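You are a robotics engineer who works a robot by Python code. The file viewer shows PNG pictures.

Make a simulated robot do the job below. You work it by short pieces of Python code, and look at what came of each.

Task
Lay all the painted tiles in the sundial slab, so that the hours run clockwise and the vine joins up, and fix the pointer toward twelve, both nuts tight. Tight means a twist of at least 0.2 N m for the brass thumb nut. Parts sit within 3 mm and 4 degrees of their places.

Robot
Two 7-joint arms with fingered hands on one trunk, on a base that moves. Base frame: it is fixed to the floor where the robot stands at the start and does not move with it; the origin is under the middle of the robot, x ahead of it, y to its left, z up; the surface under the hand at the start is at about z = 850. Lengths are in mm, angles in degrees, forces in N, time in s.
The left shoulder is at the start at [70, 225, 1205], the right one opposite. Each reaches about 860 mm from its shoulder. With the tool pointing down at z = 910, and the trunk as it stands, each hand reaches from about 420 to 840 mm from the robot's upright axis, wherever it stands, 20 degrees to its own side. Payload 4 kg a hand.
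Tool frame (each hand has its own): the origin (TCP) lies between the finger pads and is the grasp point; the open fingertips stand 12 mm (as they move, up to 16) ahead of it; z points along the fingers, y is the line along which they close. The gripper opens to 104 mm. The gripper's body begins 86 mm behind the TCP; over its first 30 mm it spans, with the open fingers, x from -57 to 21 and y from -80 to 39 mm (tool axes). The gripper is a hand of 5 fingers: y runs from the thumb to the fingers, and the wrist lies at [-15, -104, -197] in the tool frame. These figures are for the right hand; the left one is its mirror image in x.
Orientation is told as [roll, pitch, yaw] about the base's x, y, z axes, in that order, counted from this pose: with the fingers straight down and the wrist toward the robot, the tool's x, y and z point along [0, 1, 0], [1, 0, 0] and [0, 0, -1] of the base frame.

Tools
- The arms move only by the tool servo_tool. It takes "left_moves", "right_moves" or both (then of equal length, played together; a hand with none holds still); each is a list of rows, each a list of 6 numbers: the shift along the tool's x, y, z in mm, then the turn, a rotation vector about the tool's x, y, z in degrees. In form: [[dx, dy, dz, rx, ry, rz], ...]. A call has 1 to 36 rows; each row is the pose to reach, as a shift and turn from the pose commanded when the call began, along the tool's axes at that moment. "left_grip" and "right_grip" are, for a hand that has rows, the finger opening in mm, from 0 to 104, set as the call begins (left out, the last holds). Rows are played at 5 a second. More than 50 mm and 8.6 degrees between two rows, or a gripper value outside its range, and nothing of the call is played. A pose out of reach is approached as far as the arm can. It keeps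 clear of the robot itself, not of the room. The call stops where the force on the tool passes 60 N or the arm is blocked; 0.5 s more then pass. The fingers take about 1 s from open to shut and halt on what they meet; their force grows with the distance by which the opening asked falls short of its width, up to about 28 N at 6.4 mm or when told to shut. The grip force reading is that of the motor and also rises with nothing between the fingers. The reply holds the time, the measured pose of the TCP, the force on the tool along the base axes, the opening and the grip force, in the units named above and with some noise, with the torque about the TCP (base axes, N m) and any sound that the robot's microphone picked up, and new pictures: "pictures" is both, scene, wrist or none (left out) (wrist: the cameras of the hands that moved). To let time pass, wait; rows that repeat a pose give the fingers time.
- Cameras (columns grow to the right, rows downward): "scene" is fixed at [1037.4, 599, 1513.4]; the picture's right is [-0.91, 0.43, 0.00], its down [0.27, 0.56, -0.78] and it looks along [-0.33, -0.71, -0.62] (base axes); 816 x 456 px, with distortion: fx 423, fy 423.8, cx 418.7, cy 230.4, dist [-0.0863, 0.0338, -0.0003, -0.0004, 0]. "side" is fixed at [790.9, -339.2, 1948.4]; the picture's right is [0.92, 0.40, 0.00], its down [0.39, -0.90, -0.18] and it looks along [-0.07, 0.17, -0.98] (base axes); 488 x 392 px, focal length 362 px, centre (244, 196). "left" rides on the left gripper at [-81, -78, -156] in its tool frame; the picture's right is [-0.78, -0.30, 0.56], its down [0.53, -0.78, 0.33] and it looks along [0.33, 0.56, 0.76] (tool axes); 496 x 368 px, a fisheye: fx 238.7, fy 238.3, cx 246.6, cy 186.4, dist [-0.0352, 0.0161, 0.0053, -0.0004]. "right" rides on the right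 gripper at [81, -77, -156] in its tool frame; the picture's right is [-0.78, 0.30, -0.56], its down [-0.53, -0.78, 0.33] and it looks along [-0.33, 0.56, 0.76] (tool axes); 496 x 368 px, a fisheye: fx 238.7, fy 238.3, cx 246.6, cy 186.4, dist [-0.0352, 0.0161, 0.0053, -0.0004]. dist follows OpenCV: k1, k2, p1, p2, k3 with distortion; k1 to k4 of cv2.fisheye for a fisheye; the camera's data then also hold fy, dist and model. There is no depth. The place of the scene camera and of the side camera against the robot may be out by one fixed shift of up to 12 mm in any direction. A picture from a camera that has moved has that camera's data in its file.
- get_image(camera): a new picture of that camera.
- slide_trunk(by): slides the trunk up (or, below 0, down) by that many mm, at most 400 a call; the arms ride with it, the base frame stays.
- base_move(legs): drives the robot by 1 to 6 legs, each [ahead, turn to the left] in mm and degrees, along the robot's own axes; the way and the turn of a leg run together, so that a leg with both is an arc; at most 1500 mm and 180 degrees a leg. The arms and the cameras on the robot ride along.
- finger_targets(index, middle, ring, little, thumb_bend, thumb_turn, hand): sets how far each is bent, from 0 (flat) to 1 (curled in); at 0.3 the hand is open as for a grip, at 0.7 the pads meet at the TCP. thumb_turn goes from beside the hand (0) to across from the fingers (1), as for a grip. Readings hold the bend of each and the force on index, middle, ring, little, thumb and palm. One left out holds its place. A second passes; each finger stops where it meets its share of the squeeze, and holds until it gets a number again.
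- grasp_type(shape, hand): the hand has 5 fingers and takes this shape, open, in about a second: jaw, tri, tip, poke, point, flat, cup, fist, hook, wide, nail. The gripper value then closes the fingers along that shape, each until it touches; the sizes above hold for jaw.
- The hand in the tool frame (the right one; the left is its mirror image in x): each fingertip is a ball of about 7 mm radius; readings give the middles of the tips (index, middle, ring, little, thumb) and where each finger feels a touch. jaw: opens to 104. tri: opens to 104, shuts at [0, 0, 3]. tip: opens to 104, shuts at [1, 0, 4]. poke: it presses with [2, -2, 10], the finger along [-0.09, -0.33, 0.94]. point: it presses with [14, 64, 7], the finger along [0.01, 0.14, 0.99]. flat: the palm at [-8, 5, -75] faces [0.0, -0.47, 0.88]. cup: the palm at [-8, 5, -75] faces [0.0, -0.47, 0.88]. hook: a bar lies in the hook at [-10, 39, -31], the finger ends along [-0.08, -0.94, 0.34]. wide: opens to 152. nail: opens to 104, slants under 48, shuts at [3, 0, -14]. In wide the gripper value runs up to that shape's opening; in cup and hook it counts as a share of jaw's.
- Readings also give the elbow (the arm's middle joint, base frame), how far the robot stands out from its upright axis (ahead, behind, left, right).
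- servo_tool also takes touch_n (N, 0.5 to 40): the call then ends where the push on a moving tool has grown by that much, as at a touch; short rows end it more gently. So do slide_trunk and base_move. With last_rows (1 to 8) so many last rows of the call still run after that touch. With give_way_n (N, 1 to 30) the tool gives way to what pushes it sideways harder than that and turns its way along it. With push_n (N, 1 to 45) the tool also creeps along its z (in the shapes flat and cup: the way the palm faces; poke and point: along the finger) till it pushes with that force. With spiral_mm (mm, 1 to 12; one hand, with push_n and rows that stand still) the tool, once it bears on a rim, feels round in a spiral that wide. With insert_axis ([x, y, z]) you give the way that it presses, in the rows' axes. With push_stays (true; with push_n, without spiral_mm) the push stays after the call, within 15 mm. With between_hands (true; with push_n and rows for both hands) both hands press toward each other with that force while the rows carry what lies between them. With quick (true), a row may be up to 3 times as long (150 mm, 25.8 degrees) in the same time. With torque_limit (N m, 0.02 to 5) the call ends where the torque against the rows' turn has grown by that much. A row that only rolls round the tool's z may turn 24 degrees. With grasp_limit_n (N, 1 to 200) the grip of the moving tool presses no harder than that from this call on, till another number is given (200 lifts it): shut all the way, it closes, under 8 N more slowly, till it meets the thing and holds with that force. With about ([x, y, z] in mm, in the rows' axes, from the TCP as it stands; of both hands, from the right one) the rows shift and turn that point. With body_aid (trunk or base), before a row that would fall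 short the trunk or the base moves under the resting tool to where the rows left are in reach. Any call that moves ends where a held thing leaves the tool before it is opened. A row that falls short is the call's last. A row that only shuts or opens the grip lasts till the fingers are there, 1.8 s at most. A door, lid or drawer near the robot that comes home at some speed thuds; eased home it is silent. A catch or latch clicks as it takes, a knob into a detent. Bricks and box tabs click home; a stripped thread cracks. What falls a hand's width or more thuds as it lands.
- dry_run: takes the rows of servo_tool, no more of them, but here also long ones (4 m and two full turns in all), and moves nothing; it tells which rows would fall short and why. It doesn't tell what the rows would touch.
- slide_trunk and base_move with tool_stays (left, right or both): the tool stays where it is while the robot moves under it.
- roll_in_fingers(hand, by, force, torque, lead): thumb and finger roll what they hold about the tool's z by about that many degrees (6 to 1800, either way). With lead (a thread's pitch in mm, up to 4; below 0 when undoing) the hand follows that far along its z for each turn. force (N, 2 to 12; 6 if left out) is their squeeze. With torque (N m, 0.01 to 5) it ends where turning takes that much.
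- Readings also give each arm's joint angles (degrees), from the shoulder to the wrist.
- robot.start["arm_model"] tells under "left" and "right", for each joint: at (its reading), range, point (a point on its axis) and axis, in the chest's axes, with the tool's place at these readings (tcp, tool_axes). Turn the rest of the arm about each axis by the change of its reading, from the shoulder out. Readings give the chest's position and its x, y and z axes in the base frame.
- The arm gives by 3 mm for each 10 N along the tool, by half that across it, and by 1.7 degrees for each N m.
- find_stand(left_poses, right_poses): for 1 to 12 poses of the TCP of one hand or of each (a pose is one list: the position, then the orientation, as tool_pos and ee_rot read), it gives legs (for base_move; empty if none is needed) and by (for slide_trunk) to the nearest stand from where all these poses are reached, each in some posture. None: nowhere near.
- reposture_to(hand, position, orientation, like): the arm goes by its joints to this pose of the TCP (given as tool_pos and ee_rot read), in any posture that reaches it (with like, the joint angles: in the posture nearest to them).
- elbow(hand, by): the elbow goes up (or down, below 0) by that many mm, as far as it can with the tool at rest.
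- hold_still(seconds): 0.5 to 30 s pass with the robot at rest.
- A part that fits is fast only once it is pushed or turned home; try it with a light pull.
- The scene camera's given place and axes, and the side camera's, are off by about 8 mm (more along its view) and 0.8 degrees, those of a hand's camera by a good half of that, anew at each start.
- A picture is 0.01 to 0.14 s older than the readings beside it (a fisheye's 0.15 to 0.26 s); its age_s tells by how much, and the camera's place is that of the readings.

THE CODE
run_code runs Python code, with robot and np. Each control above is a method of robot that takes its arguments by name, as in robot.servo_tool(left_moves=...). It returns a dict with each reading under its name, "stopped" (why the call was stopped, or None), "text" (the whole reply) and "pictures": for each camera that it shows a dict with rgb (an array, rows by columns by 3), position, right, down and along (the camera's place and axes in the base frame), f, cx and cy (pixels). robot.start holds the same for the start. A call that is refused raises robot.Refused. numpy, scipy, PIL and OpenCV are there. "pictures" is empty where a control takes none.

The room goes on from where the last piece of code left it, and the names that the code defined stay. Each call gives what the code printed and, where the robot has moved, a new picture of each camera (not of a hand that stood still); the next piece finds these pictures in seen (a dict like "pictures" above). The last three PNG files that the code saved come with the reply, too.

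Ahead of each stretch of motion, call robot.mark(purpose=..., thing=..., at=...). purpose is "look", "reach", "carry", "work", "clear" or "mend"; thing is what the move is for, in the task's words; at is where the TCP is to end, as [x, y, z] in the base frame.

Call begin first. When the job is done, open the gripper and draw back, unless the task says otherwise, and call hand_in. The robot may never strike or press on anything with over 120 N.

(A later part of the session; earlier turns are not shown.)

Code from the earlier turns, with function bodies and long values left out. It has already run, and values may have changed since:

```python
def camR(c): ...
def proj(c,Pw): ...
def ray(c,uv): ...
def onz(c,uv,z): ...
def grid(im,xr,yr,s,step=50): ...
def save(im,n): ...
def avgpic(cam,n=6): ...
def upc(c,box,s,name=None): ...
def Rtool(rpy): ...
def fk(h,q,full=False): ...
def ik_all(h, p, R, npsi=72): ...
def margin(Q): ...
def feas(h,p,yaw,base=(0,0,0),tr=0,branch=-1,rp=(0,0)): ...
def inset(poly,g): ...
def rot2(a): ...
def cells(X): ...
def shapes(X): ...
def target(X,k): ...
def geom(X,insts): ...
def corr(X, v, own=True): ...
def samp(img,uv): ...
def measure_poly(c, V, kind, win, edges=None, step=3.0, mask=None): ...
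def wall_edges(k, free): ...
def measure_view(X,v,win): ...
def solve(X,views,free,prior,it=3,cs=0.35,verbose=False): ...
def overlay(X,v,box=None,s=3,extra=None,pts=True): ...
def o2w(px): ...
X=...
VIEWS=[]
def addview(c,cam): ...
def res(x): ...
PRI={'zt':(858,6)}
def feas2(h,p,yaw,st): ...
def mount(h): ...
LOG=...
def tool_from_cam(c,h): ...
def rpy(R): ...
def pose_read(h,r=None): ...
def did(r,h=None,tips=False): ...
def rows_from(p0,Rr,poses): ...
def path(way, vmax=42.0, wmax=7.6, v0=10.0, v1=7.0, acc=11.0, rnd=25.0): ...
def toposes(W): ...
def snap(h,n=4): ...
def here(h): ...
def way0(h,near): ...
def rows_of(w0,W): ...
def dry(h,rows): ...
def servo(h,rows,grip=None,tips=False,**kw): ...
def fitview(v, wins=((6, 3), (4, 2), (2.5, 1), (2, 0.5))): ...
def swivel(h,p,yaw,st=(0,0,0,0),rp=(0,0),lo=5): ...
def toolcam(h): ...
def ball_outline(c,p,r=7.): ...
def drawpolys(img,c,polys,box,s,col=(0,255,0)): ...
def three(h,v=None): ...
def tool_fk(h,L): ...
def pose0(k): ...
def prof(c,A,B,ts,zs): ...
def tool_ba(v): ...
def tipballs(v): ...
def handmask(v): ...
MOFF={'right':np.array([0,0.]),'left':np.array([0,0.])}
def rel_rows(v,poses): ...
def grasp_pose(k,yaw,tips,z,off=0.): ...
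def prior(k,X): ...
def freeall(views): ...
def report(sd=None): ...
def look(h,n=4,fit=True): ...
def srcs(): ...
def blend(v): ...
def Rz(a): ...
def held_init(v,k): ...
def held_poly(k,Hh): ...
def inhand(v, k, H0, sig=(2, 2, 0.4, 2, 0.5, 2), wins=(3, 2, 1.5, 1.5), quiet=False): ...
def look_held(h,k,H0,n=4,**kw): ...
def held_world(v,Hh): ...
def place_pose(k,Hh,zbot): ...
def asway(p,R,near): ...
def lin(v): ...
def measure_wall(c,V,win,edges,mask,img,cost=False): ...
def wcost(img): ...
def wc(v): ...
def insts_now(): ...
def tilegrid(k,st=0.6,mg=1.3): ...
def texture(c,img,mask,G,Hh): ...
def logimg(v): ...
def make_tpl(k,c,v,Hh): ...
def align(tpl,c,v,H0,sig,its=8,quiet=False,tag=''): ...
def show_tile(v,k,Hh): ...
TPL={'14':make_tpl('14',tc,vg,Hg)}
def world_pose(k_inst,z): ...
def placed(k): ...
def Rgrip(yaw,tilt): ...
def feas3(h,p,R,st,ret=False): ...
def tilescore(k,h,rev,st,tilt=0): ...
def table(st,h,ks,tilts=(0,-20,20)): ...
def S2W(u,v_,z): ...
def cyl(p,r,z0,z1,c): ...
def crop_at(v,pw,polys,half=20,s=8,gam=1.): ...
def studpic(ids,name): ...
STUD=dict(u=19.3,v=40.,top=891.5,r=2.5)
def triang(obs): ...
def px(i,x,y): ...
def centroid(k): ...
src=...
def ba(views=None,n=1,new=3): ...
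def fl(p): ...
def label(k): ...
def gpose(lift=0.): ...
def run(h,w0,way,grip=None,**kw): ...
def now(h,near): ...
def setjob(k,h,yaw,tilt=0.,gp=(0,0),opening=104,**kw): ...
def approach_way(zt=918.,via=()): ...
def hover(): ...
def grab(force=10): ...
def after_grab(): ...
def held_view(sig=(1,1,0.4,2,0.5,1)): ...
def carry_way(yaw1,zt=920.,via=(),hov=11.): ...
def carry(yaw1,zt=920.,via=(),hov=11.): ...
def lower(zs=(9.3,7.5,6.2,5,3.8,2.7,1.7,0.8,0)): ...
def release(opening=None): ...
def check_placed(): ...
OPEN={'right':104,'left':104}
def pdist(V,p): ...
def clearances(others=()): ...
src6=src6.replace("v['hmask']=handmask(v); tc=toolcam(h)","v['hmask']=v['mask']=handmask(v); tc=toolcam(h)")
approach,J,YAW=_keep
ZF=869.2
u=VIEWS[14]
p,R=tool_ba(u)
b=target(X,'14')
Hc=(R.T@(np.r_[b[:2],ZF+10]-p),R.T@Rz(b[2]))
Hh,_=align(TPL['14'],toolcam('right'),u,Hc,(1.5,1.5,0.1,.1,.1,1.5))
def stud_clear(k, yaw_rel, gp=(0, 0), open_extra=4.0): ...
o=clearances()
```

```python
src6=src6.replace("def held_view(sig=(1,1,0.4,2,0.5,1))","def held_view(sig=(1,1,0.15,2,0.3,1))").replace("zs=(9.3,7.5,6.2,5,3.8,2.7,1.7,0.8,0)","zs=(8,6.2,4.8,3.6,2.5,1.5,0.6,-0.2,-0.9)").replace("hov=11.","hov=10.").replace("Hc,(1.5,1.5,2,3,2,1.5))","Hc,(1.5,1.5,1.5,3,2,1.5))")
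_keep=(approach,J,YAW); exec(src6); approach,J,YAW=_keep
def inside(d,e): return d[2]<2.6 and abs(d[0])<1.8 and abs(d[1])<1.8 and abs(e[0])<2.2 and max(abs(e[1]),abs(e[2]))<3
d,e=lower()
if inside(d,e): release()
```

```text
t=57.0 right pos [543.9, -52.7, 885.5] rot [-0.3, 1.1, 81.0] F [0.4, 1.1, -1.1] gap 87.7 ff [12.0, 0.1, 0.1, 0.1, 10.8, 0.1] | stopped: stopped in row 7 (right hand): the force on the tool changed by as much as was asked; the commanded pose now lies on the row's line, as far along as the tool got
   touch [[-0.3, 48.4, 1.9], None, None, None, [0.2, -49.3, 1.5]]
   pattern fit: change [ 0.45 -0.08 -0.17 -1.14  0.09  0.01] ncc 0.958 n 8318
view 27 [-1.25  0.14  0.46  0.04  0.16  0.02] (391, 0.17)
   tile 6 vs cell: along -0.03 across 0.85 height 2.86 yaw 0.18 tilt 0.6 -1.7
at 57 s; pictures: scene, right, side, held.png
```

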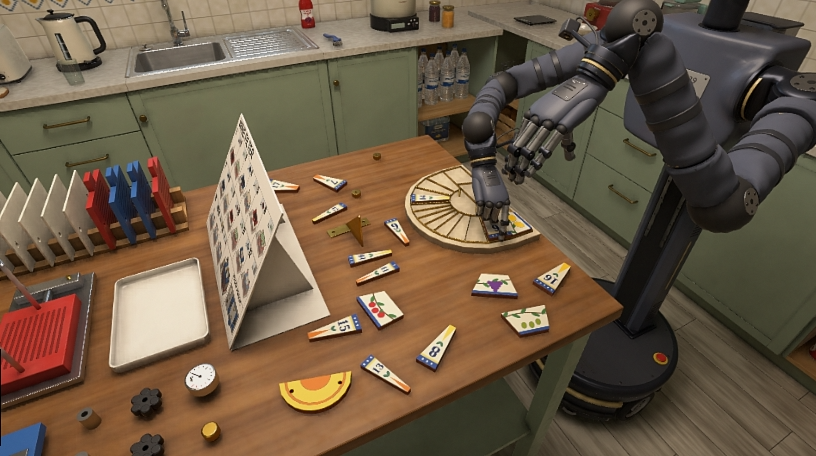

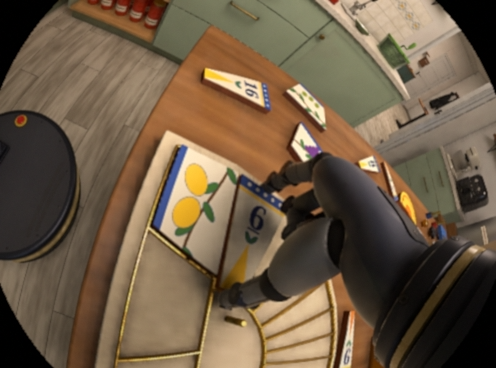

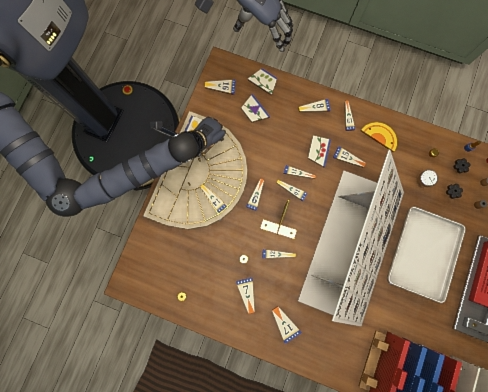

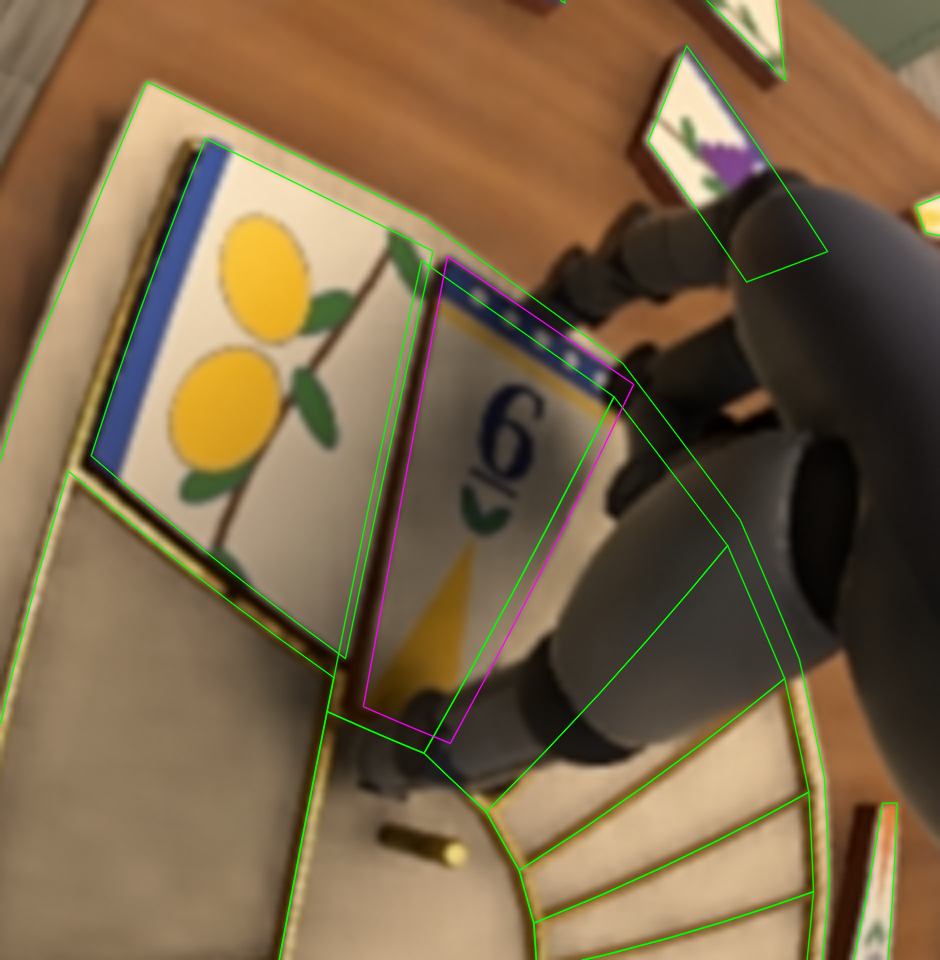

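```python
d,e=release()
```

```text
t=62.2 right pos [543.7, -52.7, 885.8] rot [-0.3, 1.1, 80.9] F [0.8, -0.2, 0.2] gap 90.4 ff [0.0, 0.1, 0.1, 0.0, 0.1, 0.0] | stopped: None
view 28 [-0.86  0.21  0.43  0.01  0.11  0.02] (388, 0.15)
   pattern fit: change [-0.27  0.47 -0.22 -0.27  0.33  0.09] ncc 0.973 n 8825
   tile 6 vs cell: along -0.27 across 0.46 height -0.22 yaw 0.09 tilt 0.3 -0.3
at 63 s; pictures: scene, side, placed.png
```

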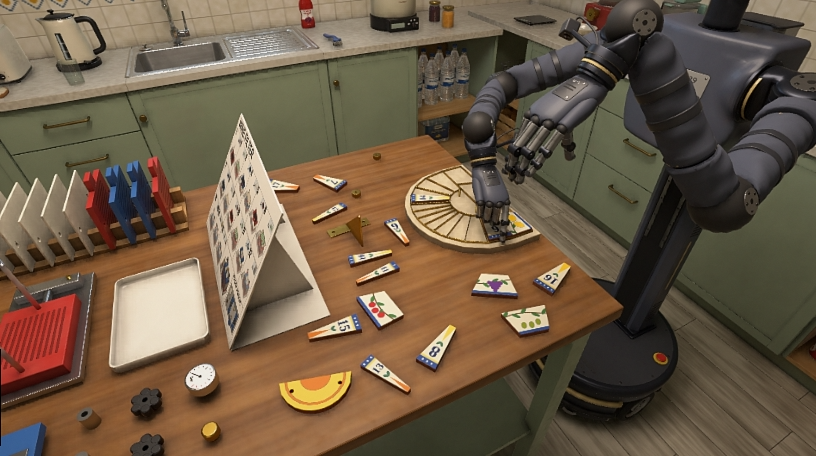

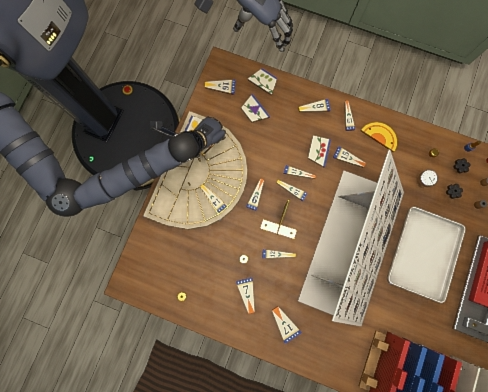

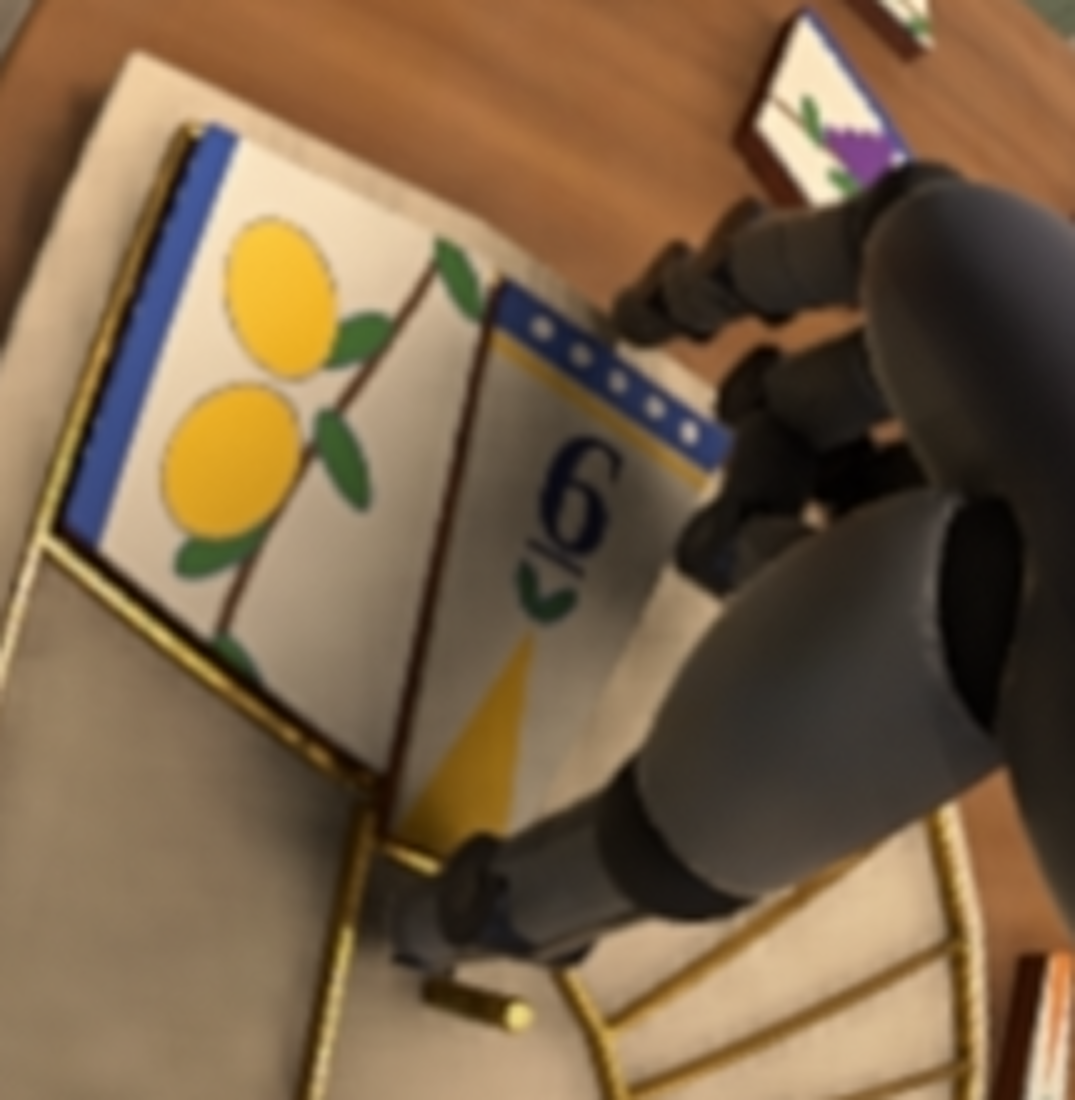

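```python
for st in [(0,0,-15,60),(0,0,-22,60),(0,0,-22,140),(0,0,-28,60)]: table(st,'left',['16','olive','grape','8','9','10'])
for st in [(95,-38,-22,60),(130,-53,-22,60),(130,-53,-22,140)]: table(st,'left',['8','9','10','11','12','13','15','cherry'])
for y in (-60,-90,-130):
  for hd in (-35,-50):
    for tr in (0,100): table((218,y,hd,tr),'left',['7','17','12','15','sun'],(0,-20,20,30))
```

```text
(0, 0, -15, 60) l grape:31(-120>2 t0) 8:26(32>44 t0)
(0, 0, -22, 60) l 16:11(18>-57 t0) olive:29(-101>2 t0) grape:29(-120>2 t0) 8:24(32>44 t0)
(0, 0, -22, 140) l 16:21(18>-57 t0) olive:30(-101>2 t0) grape:30(-120>2 t0) 8:27(32>44 t0)
(0, 0, -28, 60) l 16:8(18>-57 t0) olive:28(-101>2 t0) grape:24(-120>2 t0) 8:25(32>44 t0) 9:23(-87>29 t20) 10:14(-7>17 t-20)
(95, -38, -22, 60) l 8:18(32>44 t0) 9:23(-87>29 t0) 10:28(-7>17 t0) 11:25(8>-172 t0) 13:27(-62>-13 t20) cherry:33(9>-177 t20)
(130, -53, -22, 60) l 8:13(32>44 t0) 9:21(-87>29 t0) 10:25(-7>17 t0) 11:31(8>-172 t0) 13:26(-62>-13 t20) cherry:34(9>-177 t20)
(130, -53, -22, 140) l 8:13(32>44 t0) 9:23(-87>29 t0) 10:28(-7>17 t0) 11:33(8>-172 t0) 13:27(-62>-13 t20) cherry:32(9>-177 t20)
(218, -60, -35, 0) l 7:18(-53>-118 t-20) 12:31(20>-183 t0) 15:25(-3>-219 t0) sun:16(-102>-177 t30)
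(218, -60, -35, 100) l 12:36(20>-183 t0) 15:30(-3>-219 t0) sun:8(-282>2 t0)
(218, -60, -50, 0) l 7:10(-53>-118 t-20) 12:26(20>-183 t0) 15:30(-3>-219 t0)
(218, -60, -50, 100) l 7:20(-53>-118 t-20) 12:33(20>-183 t0) 15:32(-3>-219 t0)
(218, -90, -35, 0) l 7:17(-53>-118 t-20) 12:29(20>-183 t0) 15:27(-3>-219 t0)
(218, -90, -35, 100) l 7:26(-53>-118 t-20) 12:36(20>-183 t0) 15:30(-3>-219 t0) sun:3(-282>2 t-20)
(218, -90, -50, 0) l 7:10(-53>-118 t-20) 12:24(20>-183 t0) 15:28(-3>-219 t0)
(218, -90, -50, 100) l 7:20(-53>-118 t-20) 12:32(20>-183 t0) 15:30(-3>-219 t0)
(218, -130, -35, 0) l 7:16(-53>-118 t-20) 12:30(20>-183 t0) 15:27(-3>-219 t0)
(218, -130, -35, 100) l 7:25(-53>-118 t-20) 12:36(20>-183 t0) 15:28(-3>-219 t0)
(218, -130, -50, 0) l 7:10(-53>-118 t-20) 12:21(20>-183 t0) 15:26(-3>-219 t0)
(218, -130, -50, 100) l 7:20(-53>-118 t-20) 17:3(-34>-77 t0) 12:30(20>-183 t0) 15:32(-3>-219 t0)
at 63 s; pictures: none, as the robot has not moved
```

```python
def resample(W,w0,n):
    A=np.r_[[w0],W]; t=np.linspace(0,1,len(A)); tn=np.arange(1,n+1)/n
    return np.stack([np.interp(tn,t,A[:,j]) for j in range(6)],1)
def both(wl0,wayl,wr0,wayr,**kw):
    Wl=path([wl0]+wayl,rnd=50); Wr=path([wr0]+wayr,rnd=50); n=max(len(Wl),len(Wr))
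    a=dict(left_moves=rows_of(wl0,resample(Wl,wl0,n)),right_moves=rows_of(wr0,resample(Wr,wr0,n)))
    t=robot.dry_run(**a)['text']
    if not t.startswith('every'): print('DRY:',t); raise RuntimeError('not in reach')
    return did(robot.servo_tool(**a,**kw),None,True)
def base(legs,**kw):
    r=did(robot.base_move(legs=legs,**kw)); print('   base',r['robot x, y, heading'],r['stands out'],r['chest position']); return r
wr0=now('right',81); wl0=asway(*pose_read('left',LOG[-1]),0)
robot.mark(purpose='clear',thing='hour tile 6',at=[430,-400,1030])
both(wl0,[[480,300,930,0,0,30]],wr0,[np.r_[wr0[:2],945,wr0[3:]],[430,-400,1030,0,0,15]])
robot.mark(purpose='reach',thing='hour tile 16',at=fl(np.r_[pose0('16')[:2],862]))
did(robot.grasp_type(shape='tip',hand='left'),'left',True)
base([[0,-22]])
r=did(robot.slide_trunk(by=100)); print(r['chest position'],r['robot x, y, heading'])
YAW.update(left=8.,right=-7.)
v=look('left'); ba(n=2); report(); three('left'); print(tool_ba(v)[0])
save(overlay(X,v,None,3,extra=tipballs(v)),'a.png')
```

```text
t=66.9 left pos [480.8, 298.4, 929.6] rot [-0.1, -0.1, 29.8] F [-0.1, 0.0, 0.0] gap 103.3 ff [0.1, 0.0, 0.0, 0.0, 0.1, 0.1] | stopped: None
    tips [[-6.1, 58.5, 3.0], [10.3, 59.3, 3.6], [27.9, 60.4, 0.1], [43.1, 56.2, -18.9], [-0.1, -59.5, 1.5]] q [41.5, 60.8, -50.2, 126.6, 32.7, -94.8, 81.6] elbow [194.4, 503.2, 1083.6]
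t=66.9 right pos [428.9, -400.0, 1028.1] rot [0.2, 0.1, 14.8] F [0.8, 0.2, 0.2] gap 90.4 ff [0.0, 0.1, 0.1, 0.1, 0.0, 0.0] | stopped: None
    tips [[0.3, 57.8, 1.5], [-9.2, -3.9, -47.8], [-24.7, -7.0, -54.2], [-36.2, -8.1, -62.1], [0.0, -59.4, 1.0]] q [51.8, 100.5, -52.3, 123.0, 88.1, -50.1, 12.6] elbow [44.2, -551.2, 1240.2]
t=67.9 left pos [479.8, 299.2, 929.0] rot [-0.1, -0.1, 29.8] F [0.2, 0.2, 0.3] gap 101.5 ff [0.0, 0.0, 0.0, 0.0, 0.0, 0.1] | stopped: None
    tips [[0.5, 55.9, 3.1], [9.4, -2.8, -43.4], [26.2, -8.2, -51.2], [37.1, -8.8, -55.6], [-0.1, -59.5, 1.5]] q [41.4, 60.9, -50.2, 126.8, 32.7, -94.8, 81.6] elbow [195.8, 505.8, 1088.0]
t=70.2 left pos [556.7, 98.7, 928.6] rot [-0.2, -0.1, 7.9] F [0.6, 0.4, 0.1] gap 101.4 ff [0.0, 0.1, 0.0, 0.1, 0.1, 0.0] | stopped: None
t=70.2 right pos [247.8, -531.3, 1028.3] rot [0.2, 0.1, -7.2] F [0.7, -0.5, 0.3] gap 90.4 ff [0.2, 0.0, 0.1, 0.0, 0.0, 0.1] | stopped: None
   base [3.8, -2.0, -22.0] [540.0, 270.0, 582.0, 620.0] [0.3, -0.5, 1207.3]
t=72.1 left pos [557.1, 97.3, 1028.1] rot [-0.1, -0.1, 7.8] F [0.4, 0.0, 0.6] gap 101.4 ff [0.0, 0.1, 0.1, 0.0, 0.0, 0.0] | stopped: None
t=72.1 right pos [248.9, -531.8, 1128.0] rot [0.3, 0.1, -7.2] F [0.1, 0.4, 0.6] gap 90.4 ff [0.1, 0.1, 0.0, 0.0, 0.1, 0.0] | stopped: None
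[0.0, -0.9, 1306.4] [3.8, -2.0, -22.0]
view 29 [-0.46  0.71 -1.05  0.08 -0.05 -0.13] (682, 0.23)
sx=526.48 sy=-164.11 sa=2.05 zw=870.57 zt=859.26 zp=879.28 sl=0.68 ri=63.06 ro=164.90 dp=59.95 t1=70.16 t2=10.11 t3=-87.79 b1=92.34 b2=-7.80 b3=-69.81 g=2.17 rim=13.48 rim2=13.06 zf=866.83
left [ 5.24 -1.99  1.81 -0.73 -0.28 -0.1   0.31  0.09] 
right [-5.96 -3.7  -1.36  0.37 -0.15 -0.4   0.49  0.04] 
   read [557.1, 97.3, 1028.1] cam [ 555.5   97.3 1028.1] fk [ 556.3   96.9 1027.2]
[ 556.35010651   97.25371767 1028.18646514]
at 75 s; pictures: scene, right, left, side, a.png
```

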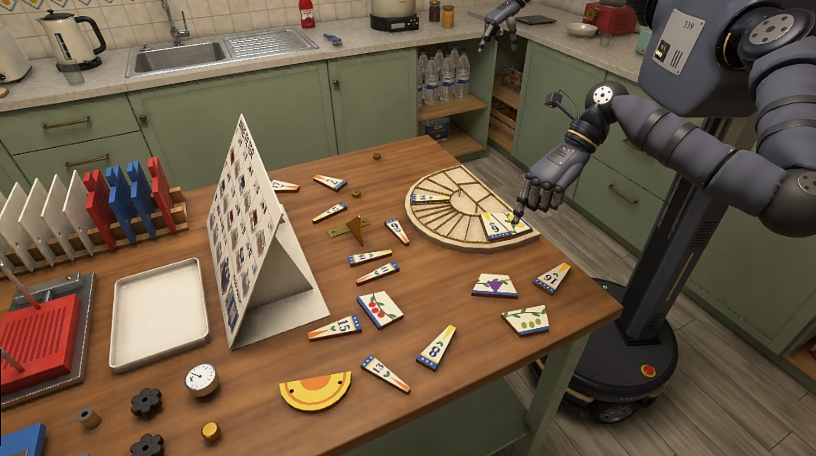

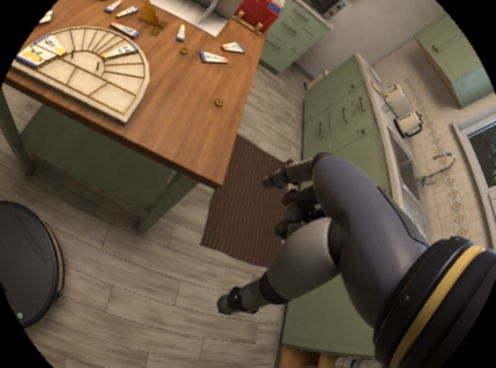

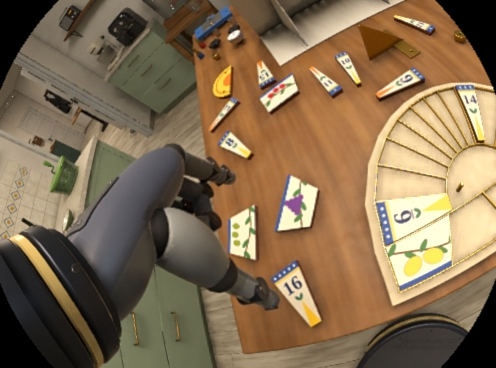

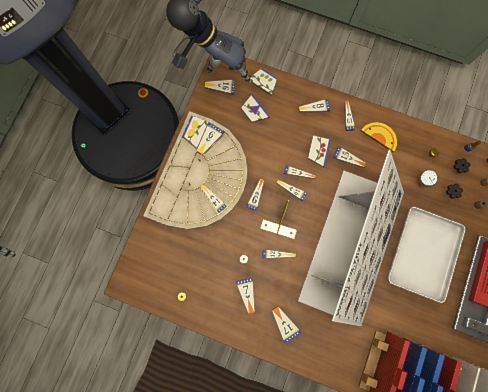

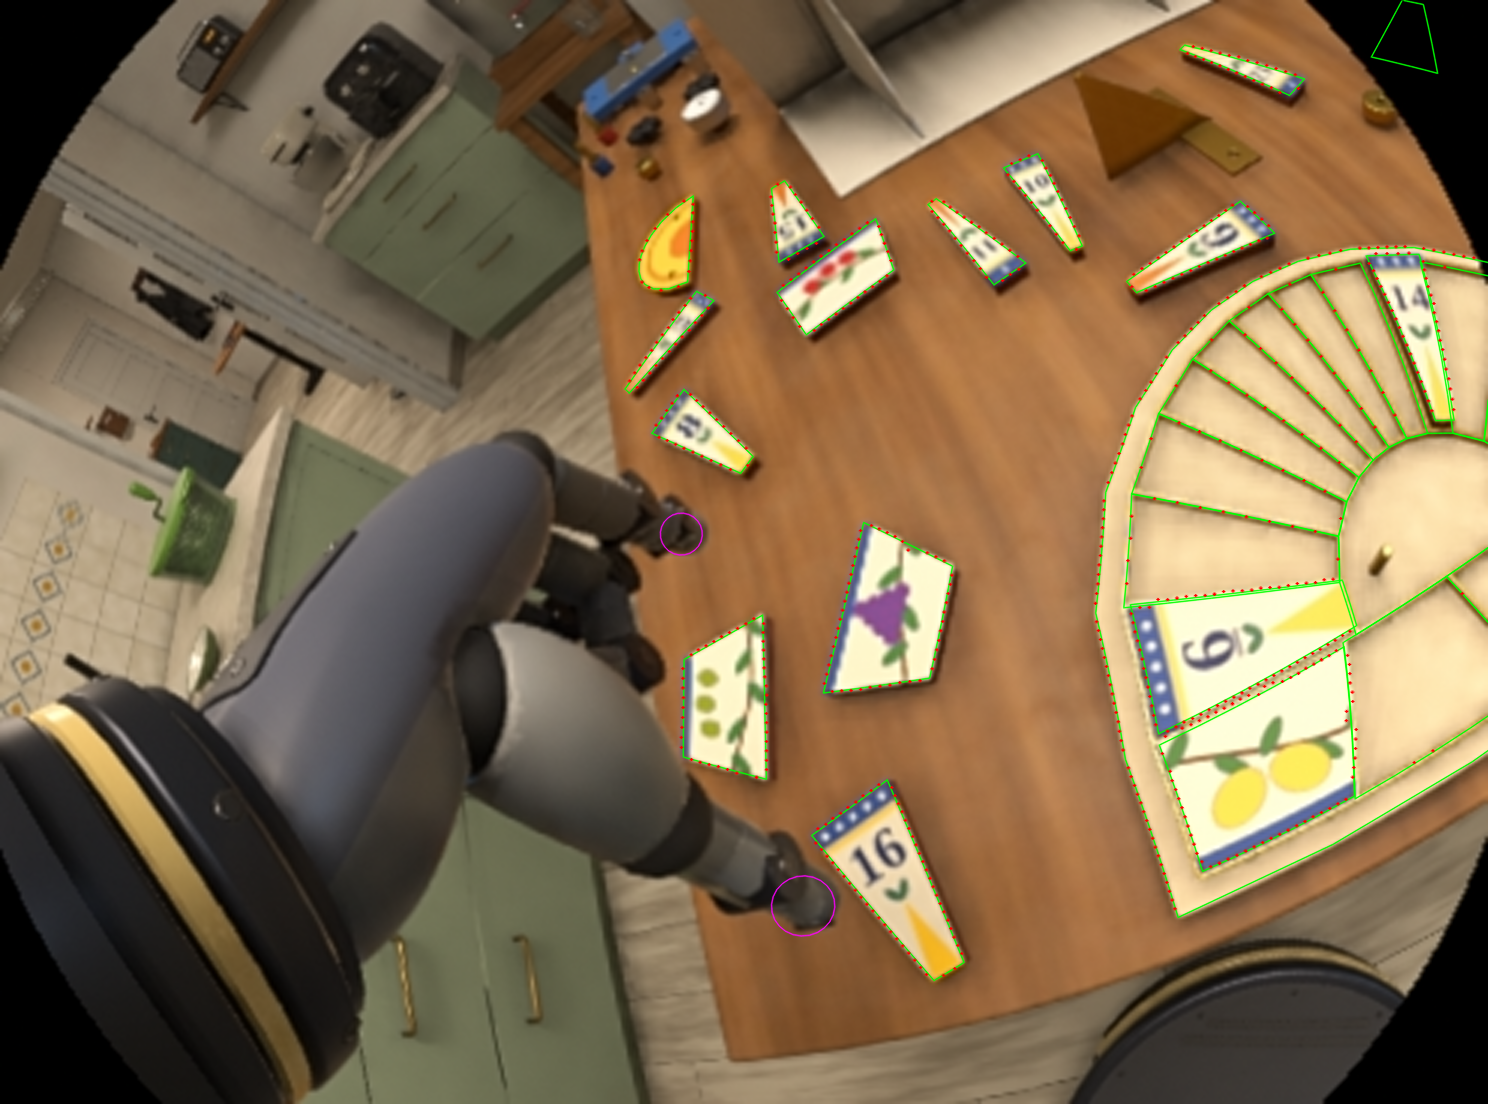

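```python
Pq=np.array([[0,20,-70],[0,-40,-60],[0,0,0.]]); ur=proj(toolcam('right'),Pq); ul=proj(toolcam('left'),Pq); print((ul-(ur*[-1,1]+[493.2,0])).round(1))
MOFF['left']=(ul-(ur*[-1,1]+[493.2,0]))[:2].mean(0)
v.pop('mask'); measure_view(X,v,1.5)
im=np.clip(v['rgb'],0,255).copy(); im[v['mask'],2]=200; save(upc(im,(0,100,330,368),3),'m.png')
print(stud_clear('16',-4,(0,0.5),2.5))
setjob('16','left',pose0('16')[2]-4,gp=(0,0.5))
w0,way=approach_way(); b=target(X,'16')
print(dry('left',rows_of(w0,np.array(way+[way[-1]-[0,0,20,0,0,0],way[-1]+[0,0,40,0,0,0],[b[0],b[1],925,0,0,b[2]-4],[b[0],b[1],880,0,0,b[2]-4]])))['text'])
approach(); o=clearances()
```

```text
[[ 1.3 -7.8]
 [ 1.  -5.6]
 [ 2.1 -5.9]]
[(115.1, 128.9), (3.9, 1.9)]
every row is in reach
left fingertips at the last pose, as now bent (base frame): [[616.0, -307.0, 877.0], [594.0, -250.0, 927.0], [607.0, -240.0, 935.0], [616.0, -234.0, 942.0], [559.0, -206.0, 878.0]]
t=79.4 left pos [498.3, 132.1, 882.7] rot [-0.1, -0.2, 14.3] F [-0.2, 0.7, -0.6] gap 101.4 ff [0.0, 0.0, 0.0, 0.0, 0.0, 0.1] | stopped: None
   rows 9 q [22.3, 61.6, -59.8, 123.7, 11.4, -83.8, 99.4] elbow [325.0, 417.3, 1150.7]
view 30 [-0.5  -0.77 -1.18  0.04  0.05 -0.08] (561, 0.21)
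   hover: tile [498.1  132.45  18.42] moved [-0.07  0.12 -0.  ] good edge pts 82 of 82 to go [ 1.37 -0.17 21.43]
   tips [ 0.5 55.9  3.1] [  0.4 -60.6   1.8] clearance index/thumb {'16': (np.float64(1.3), np.float64(4.6))} ball z 859.0 860.3
at 80 s; pictures: scene, left, side, m.png, hover.png
```

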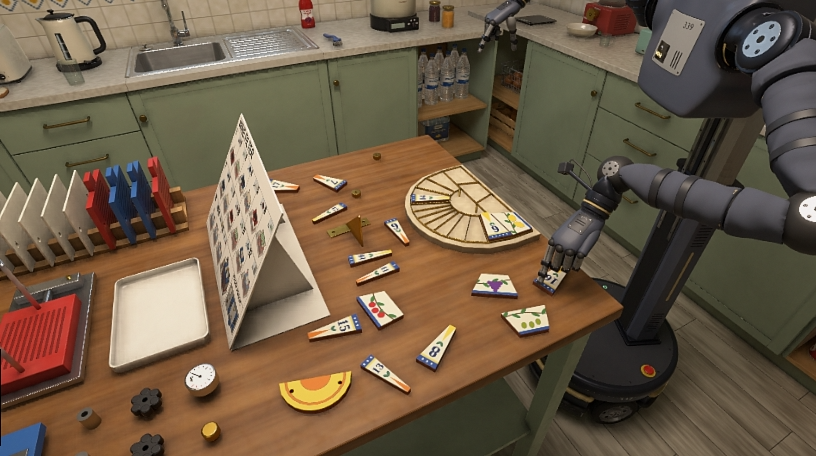

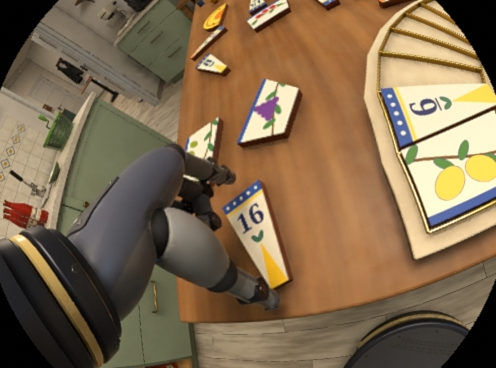

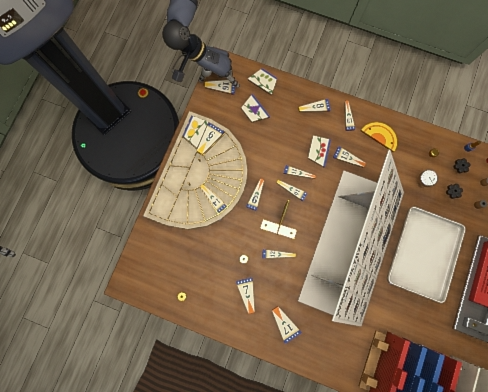

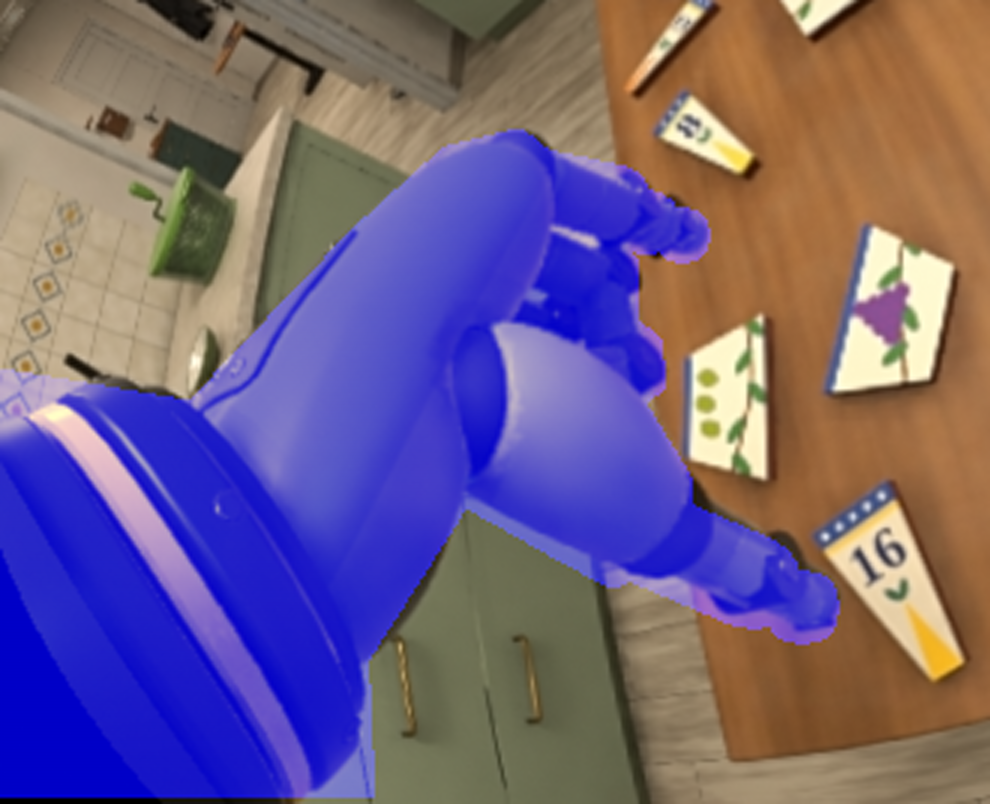

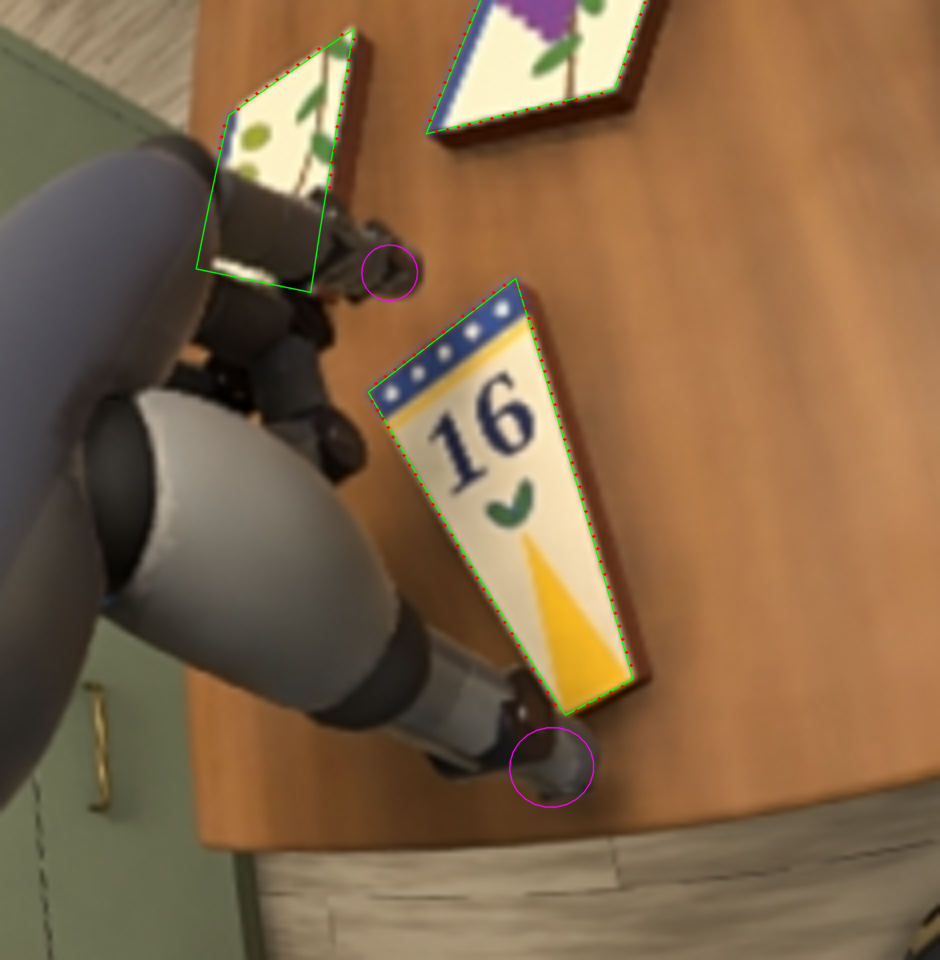

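```python
src=src.replace("cv2.circle(m,I(b),10,1,-1); cv2.line(m,I(b+(k2-b)*0.3),I(k2),1,26)","cv2.circle(m,I(b),10,1,-1); cv2.line(m,I(b+(k2-b)*0.28+[0,-1.5]),I(k2),1,28)"); open('vis.py','w').write(src); exec(src)
J['dy']=-0.6
grab()
d,e=carry(target(X,'16')[2]-4,zt=928.)
```

```text
t=83.8 left pos [498.9, 135.9, 861.6] rot [0.0, -0.1, 14.8] F [-0.5, 0.6, -0.2] gap 101.4 ff [0.1, 0.1, 0.1, 0.0, 0.0, 0.0] | stopped: None
t=85.4 left pos [499.6, 134.8, 861.8] rot [0.0, -0.1, 14.8] F [-0.4, -1.8, 1.8] gap 94.6 ff [10.1, 0.1, 0.1, 0.0, 11.4, 0.0] | stopped: None
   tips [-0.3, 52.2, 3.6] [-0.2, -57.0, 2.1] touch [[-0.1, 46.0, 0.4], None, None, None, [0.8, -50.7, 0.2]]
view 31 [ 0.53  0.58 -1.13  0.03  0.1  -0.05] (437, 0.15)
   pattern fit: change [-0.91  0.52 -0.41 -0.27 -0.07 -0.21] ncc 0.969 n 7399
   in hand [-0.98 -1.19  3.11]
t=89.9 left pos [592.2, -258.5, 891.1] rot [0.0, 0.0, -60.4] F [-0.6, 0.4, -1.2] gap 94.5 ff [9.9, 0.0, 0.0, 0.0, 10.2, 0.0] | stopped: None
   rows 16 q [57.2, 10.9, -71.3, 60.8, 50.1, -47.1, 10.8] elbow [425.3, 118.0, 1134.9]
   pattern fit: change [ 0.05 -0.18 -0.2  -0.08  0.4  -0.12] ncc 0.953 n 7463
view 32 [-0.03  0.35 -0.46  0.05 -0.02  0.02] (305, 0.15)
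   tile 16 vs cell: along 0.94 across 1.68 height 8.96 yaw 0.09 tilt 0.4 -0.3
at 91 s; pictures: scene, left, side, held.png
```

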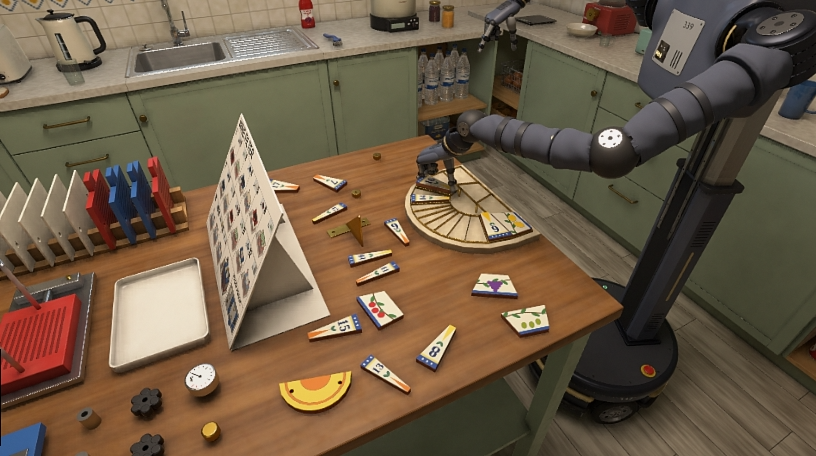

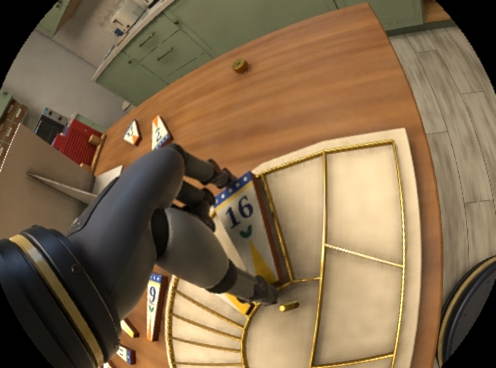

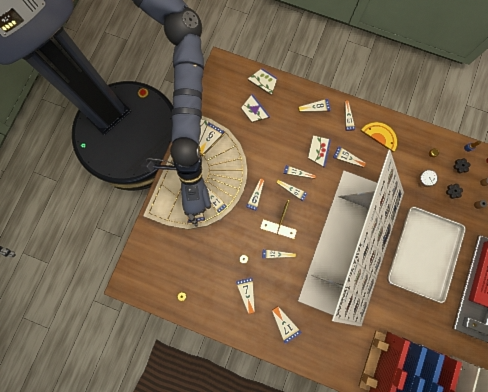

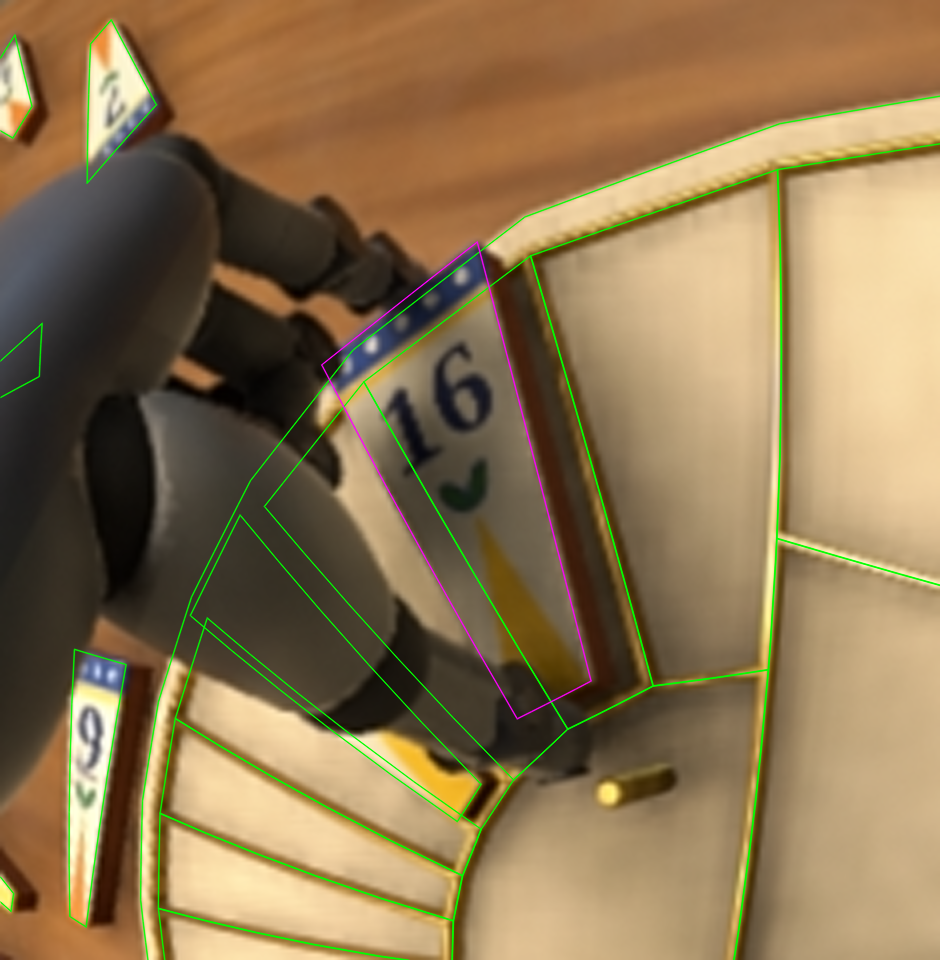

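```python
def corner_err(d,e):
    S=shapes(X)[J['k']][0]; D=S@rot2(e[0]).T+d[:2]-S; n=len(S)
    ed=np.roll(S,-1,0)-S; ed/=np.linalg.norm(ed,axis=1,keepdims=True); N=np.stack([ed[:,1],-ed[:,0]],1); N*=np.sign((N*(S-S.mean(0))).sum(1))[:,None]
    return max((N*D).sum(1).max(),(N*np.roll(D,-1,0)).sum(1).max())
def nearer(z=5.8):
    h=J['h']; servo(h,rel_rows(J['v'],[place_pose(J['k'],J['H'],ZF+q) for q in (z+1,z)])); return held_view()
def lay(d,e,opening=None,thr=1.1):
    print('   worst corner %.2f'%corner_err(d,e))
    if corner_err(d,e)>thr:
        d,e=nearer(); print('   worst corner %.2f'%corner_err(d,e))
        d,e=lower((4.8,3.6,2.5,1.5,0.6,-0.2,-0.9))
    else: d,e=lower()
    print('   worst corner %.2f'%corner_err(d,e))
    if d[2]<3.0 and max(abs(e[1]),abs(e[2]))<3 and corner_err(d,e)<2: 
        d,e=release(opening); OPEN[J['h']]=opening or J['opening']; return True
    print('NOT RELEASED'); return False
lay(d,e,101)
```

```text
worst corner 1.58
t=93.3 left pos [590.0, -257.8, 888.6] rot [0.4, -0.5, -60.3] F [0.2, -0.1, -0.7] gap 94.5 ff [9.8, 0.1, 0.1, 0.0, 10.2, 0.0] | stopped: None
   pattern fit: change [-0.06 -0.17 -0.2  -0.05  0.38 -0.11] ncc 0.955 n 7465
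view 33 [ 0.04  0.22  0.03  0.02 -0.12 -0.03] (289, 0.13)
   tile 16 vs cell: along -0.55 across 0.59 height 5.65 yaw 0.13 tilt -0.0 -0.0
   worst corner 0.78
t=98.3 left pos [588.8, -258.2, 883.1] rot [0.2, -0.3, -60.8] F [0.7, 0.7, 0.4] gap 91.7 ff [9.4, 0.1, 0.0, 0.0, 10.0, 0.0] | stopped: stopped in row 7 (left hand): the force on the tool changed by as much as was asked; the commanded pose now lies on the row's line, as far along as the tool got
   touch [[-0.8, 47.1, 1.3], None, None, None, [0.9, -50.2, 0.6]]
   pattern fit: change [ 0.45 -0.12 -0.05  0.16  0.04 -0.16] ncc 0.942 n 7371
view 34 [ 0.06  0.08  0.06  0.12 -0.07  0.01] (292, 0.13)
   tile 16 vs cell: along 0.31 across -0.56 height 0.67 yaw -0.36 tilt -0.3 0.2
   worst corner 0.83
t=100.2 left pos [588.0, -258.8, 883.2] rot [0.2, -0.3, -60.8] F [-0.4, -0.7, 0.5] gap 100.6 ff [0.0, 0.0, 0.0, 0.0, 0.0, 0.1] | stopped: None
view 35 [-0.33  0.36  0.33  0.01 -0.04 -0.02] (285, 0.13)
   pattern fit: change [-0.17 -0.22 -0.62 -0.19 -0.14 -0.4 ] ncc 0.966 n 7652
   tile 16 vs cell: along -0.17 across -0.22 height -0.62 yaw -0.40 tilt -0.1 -0.2
at 101 s; pictures: scene, left, side, held.png, placed.png
```

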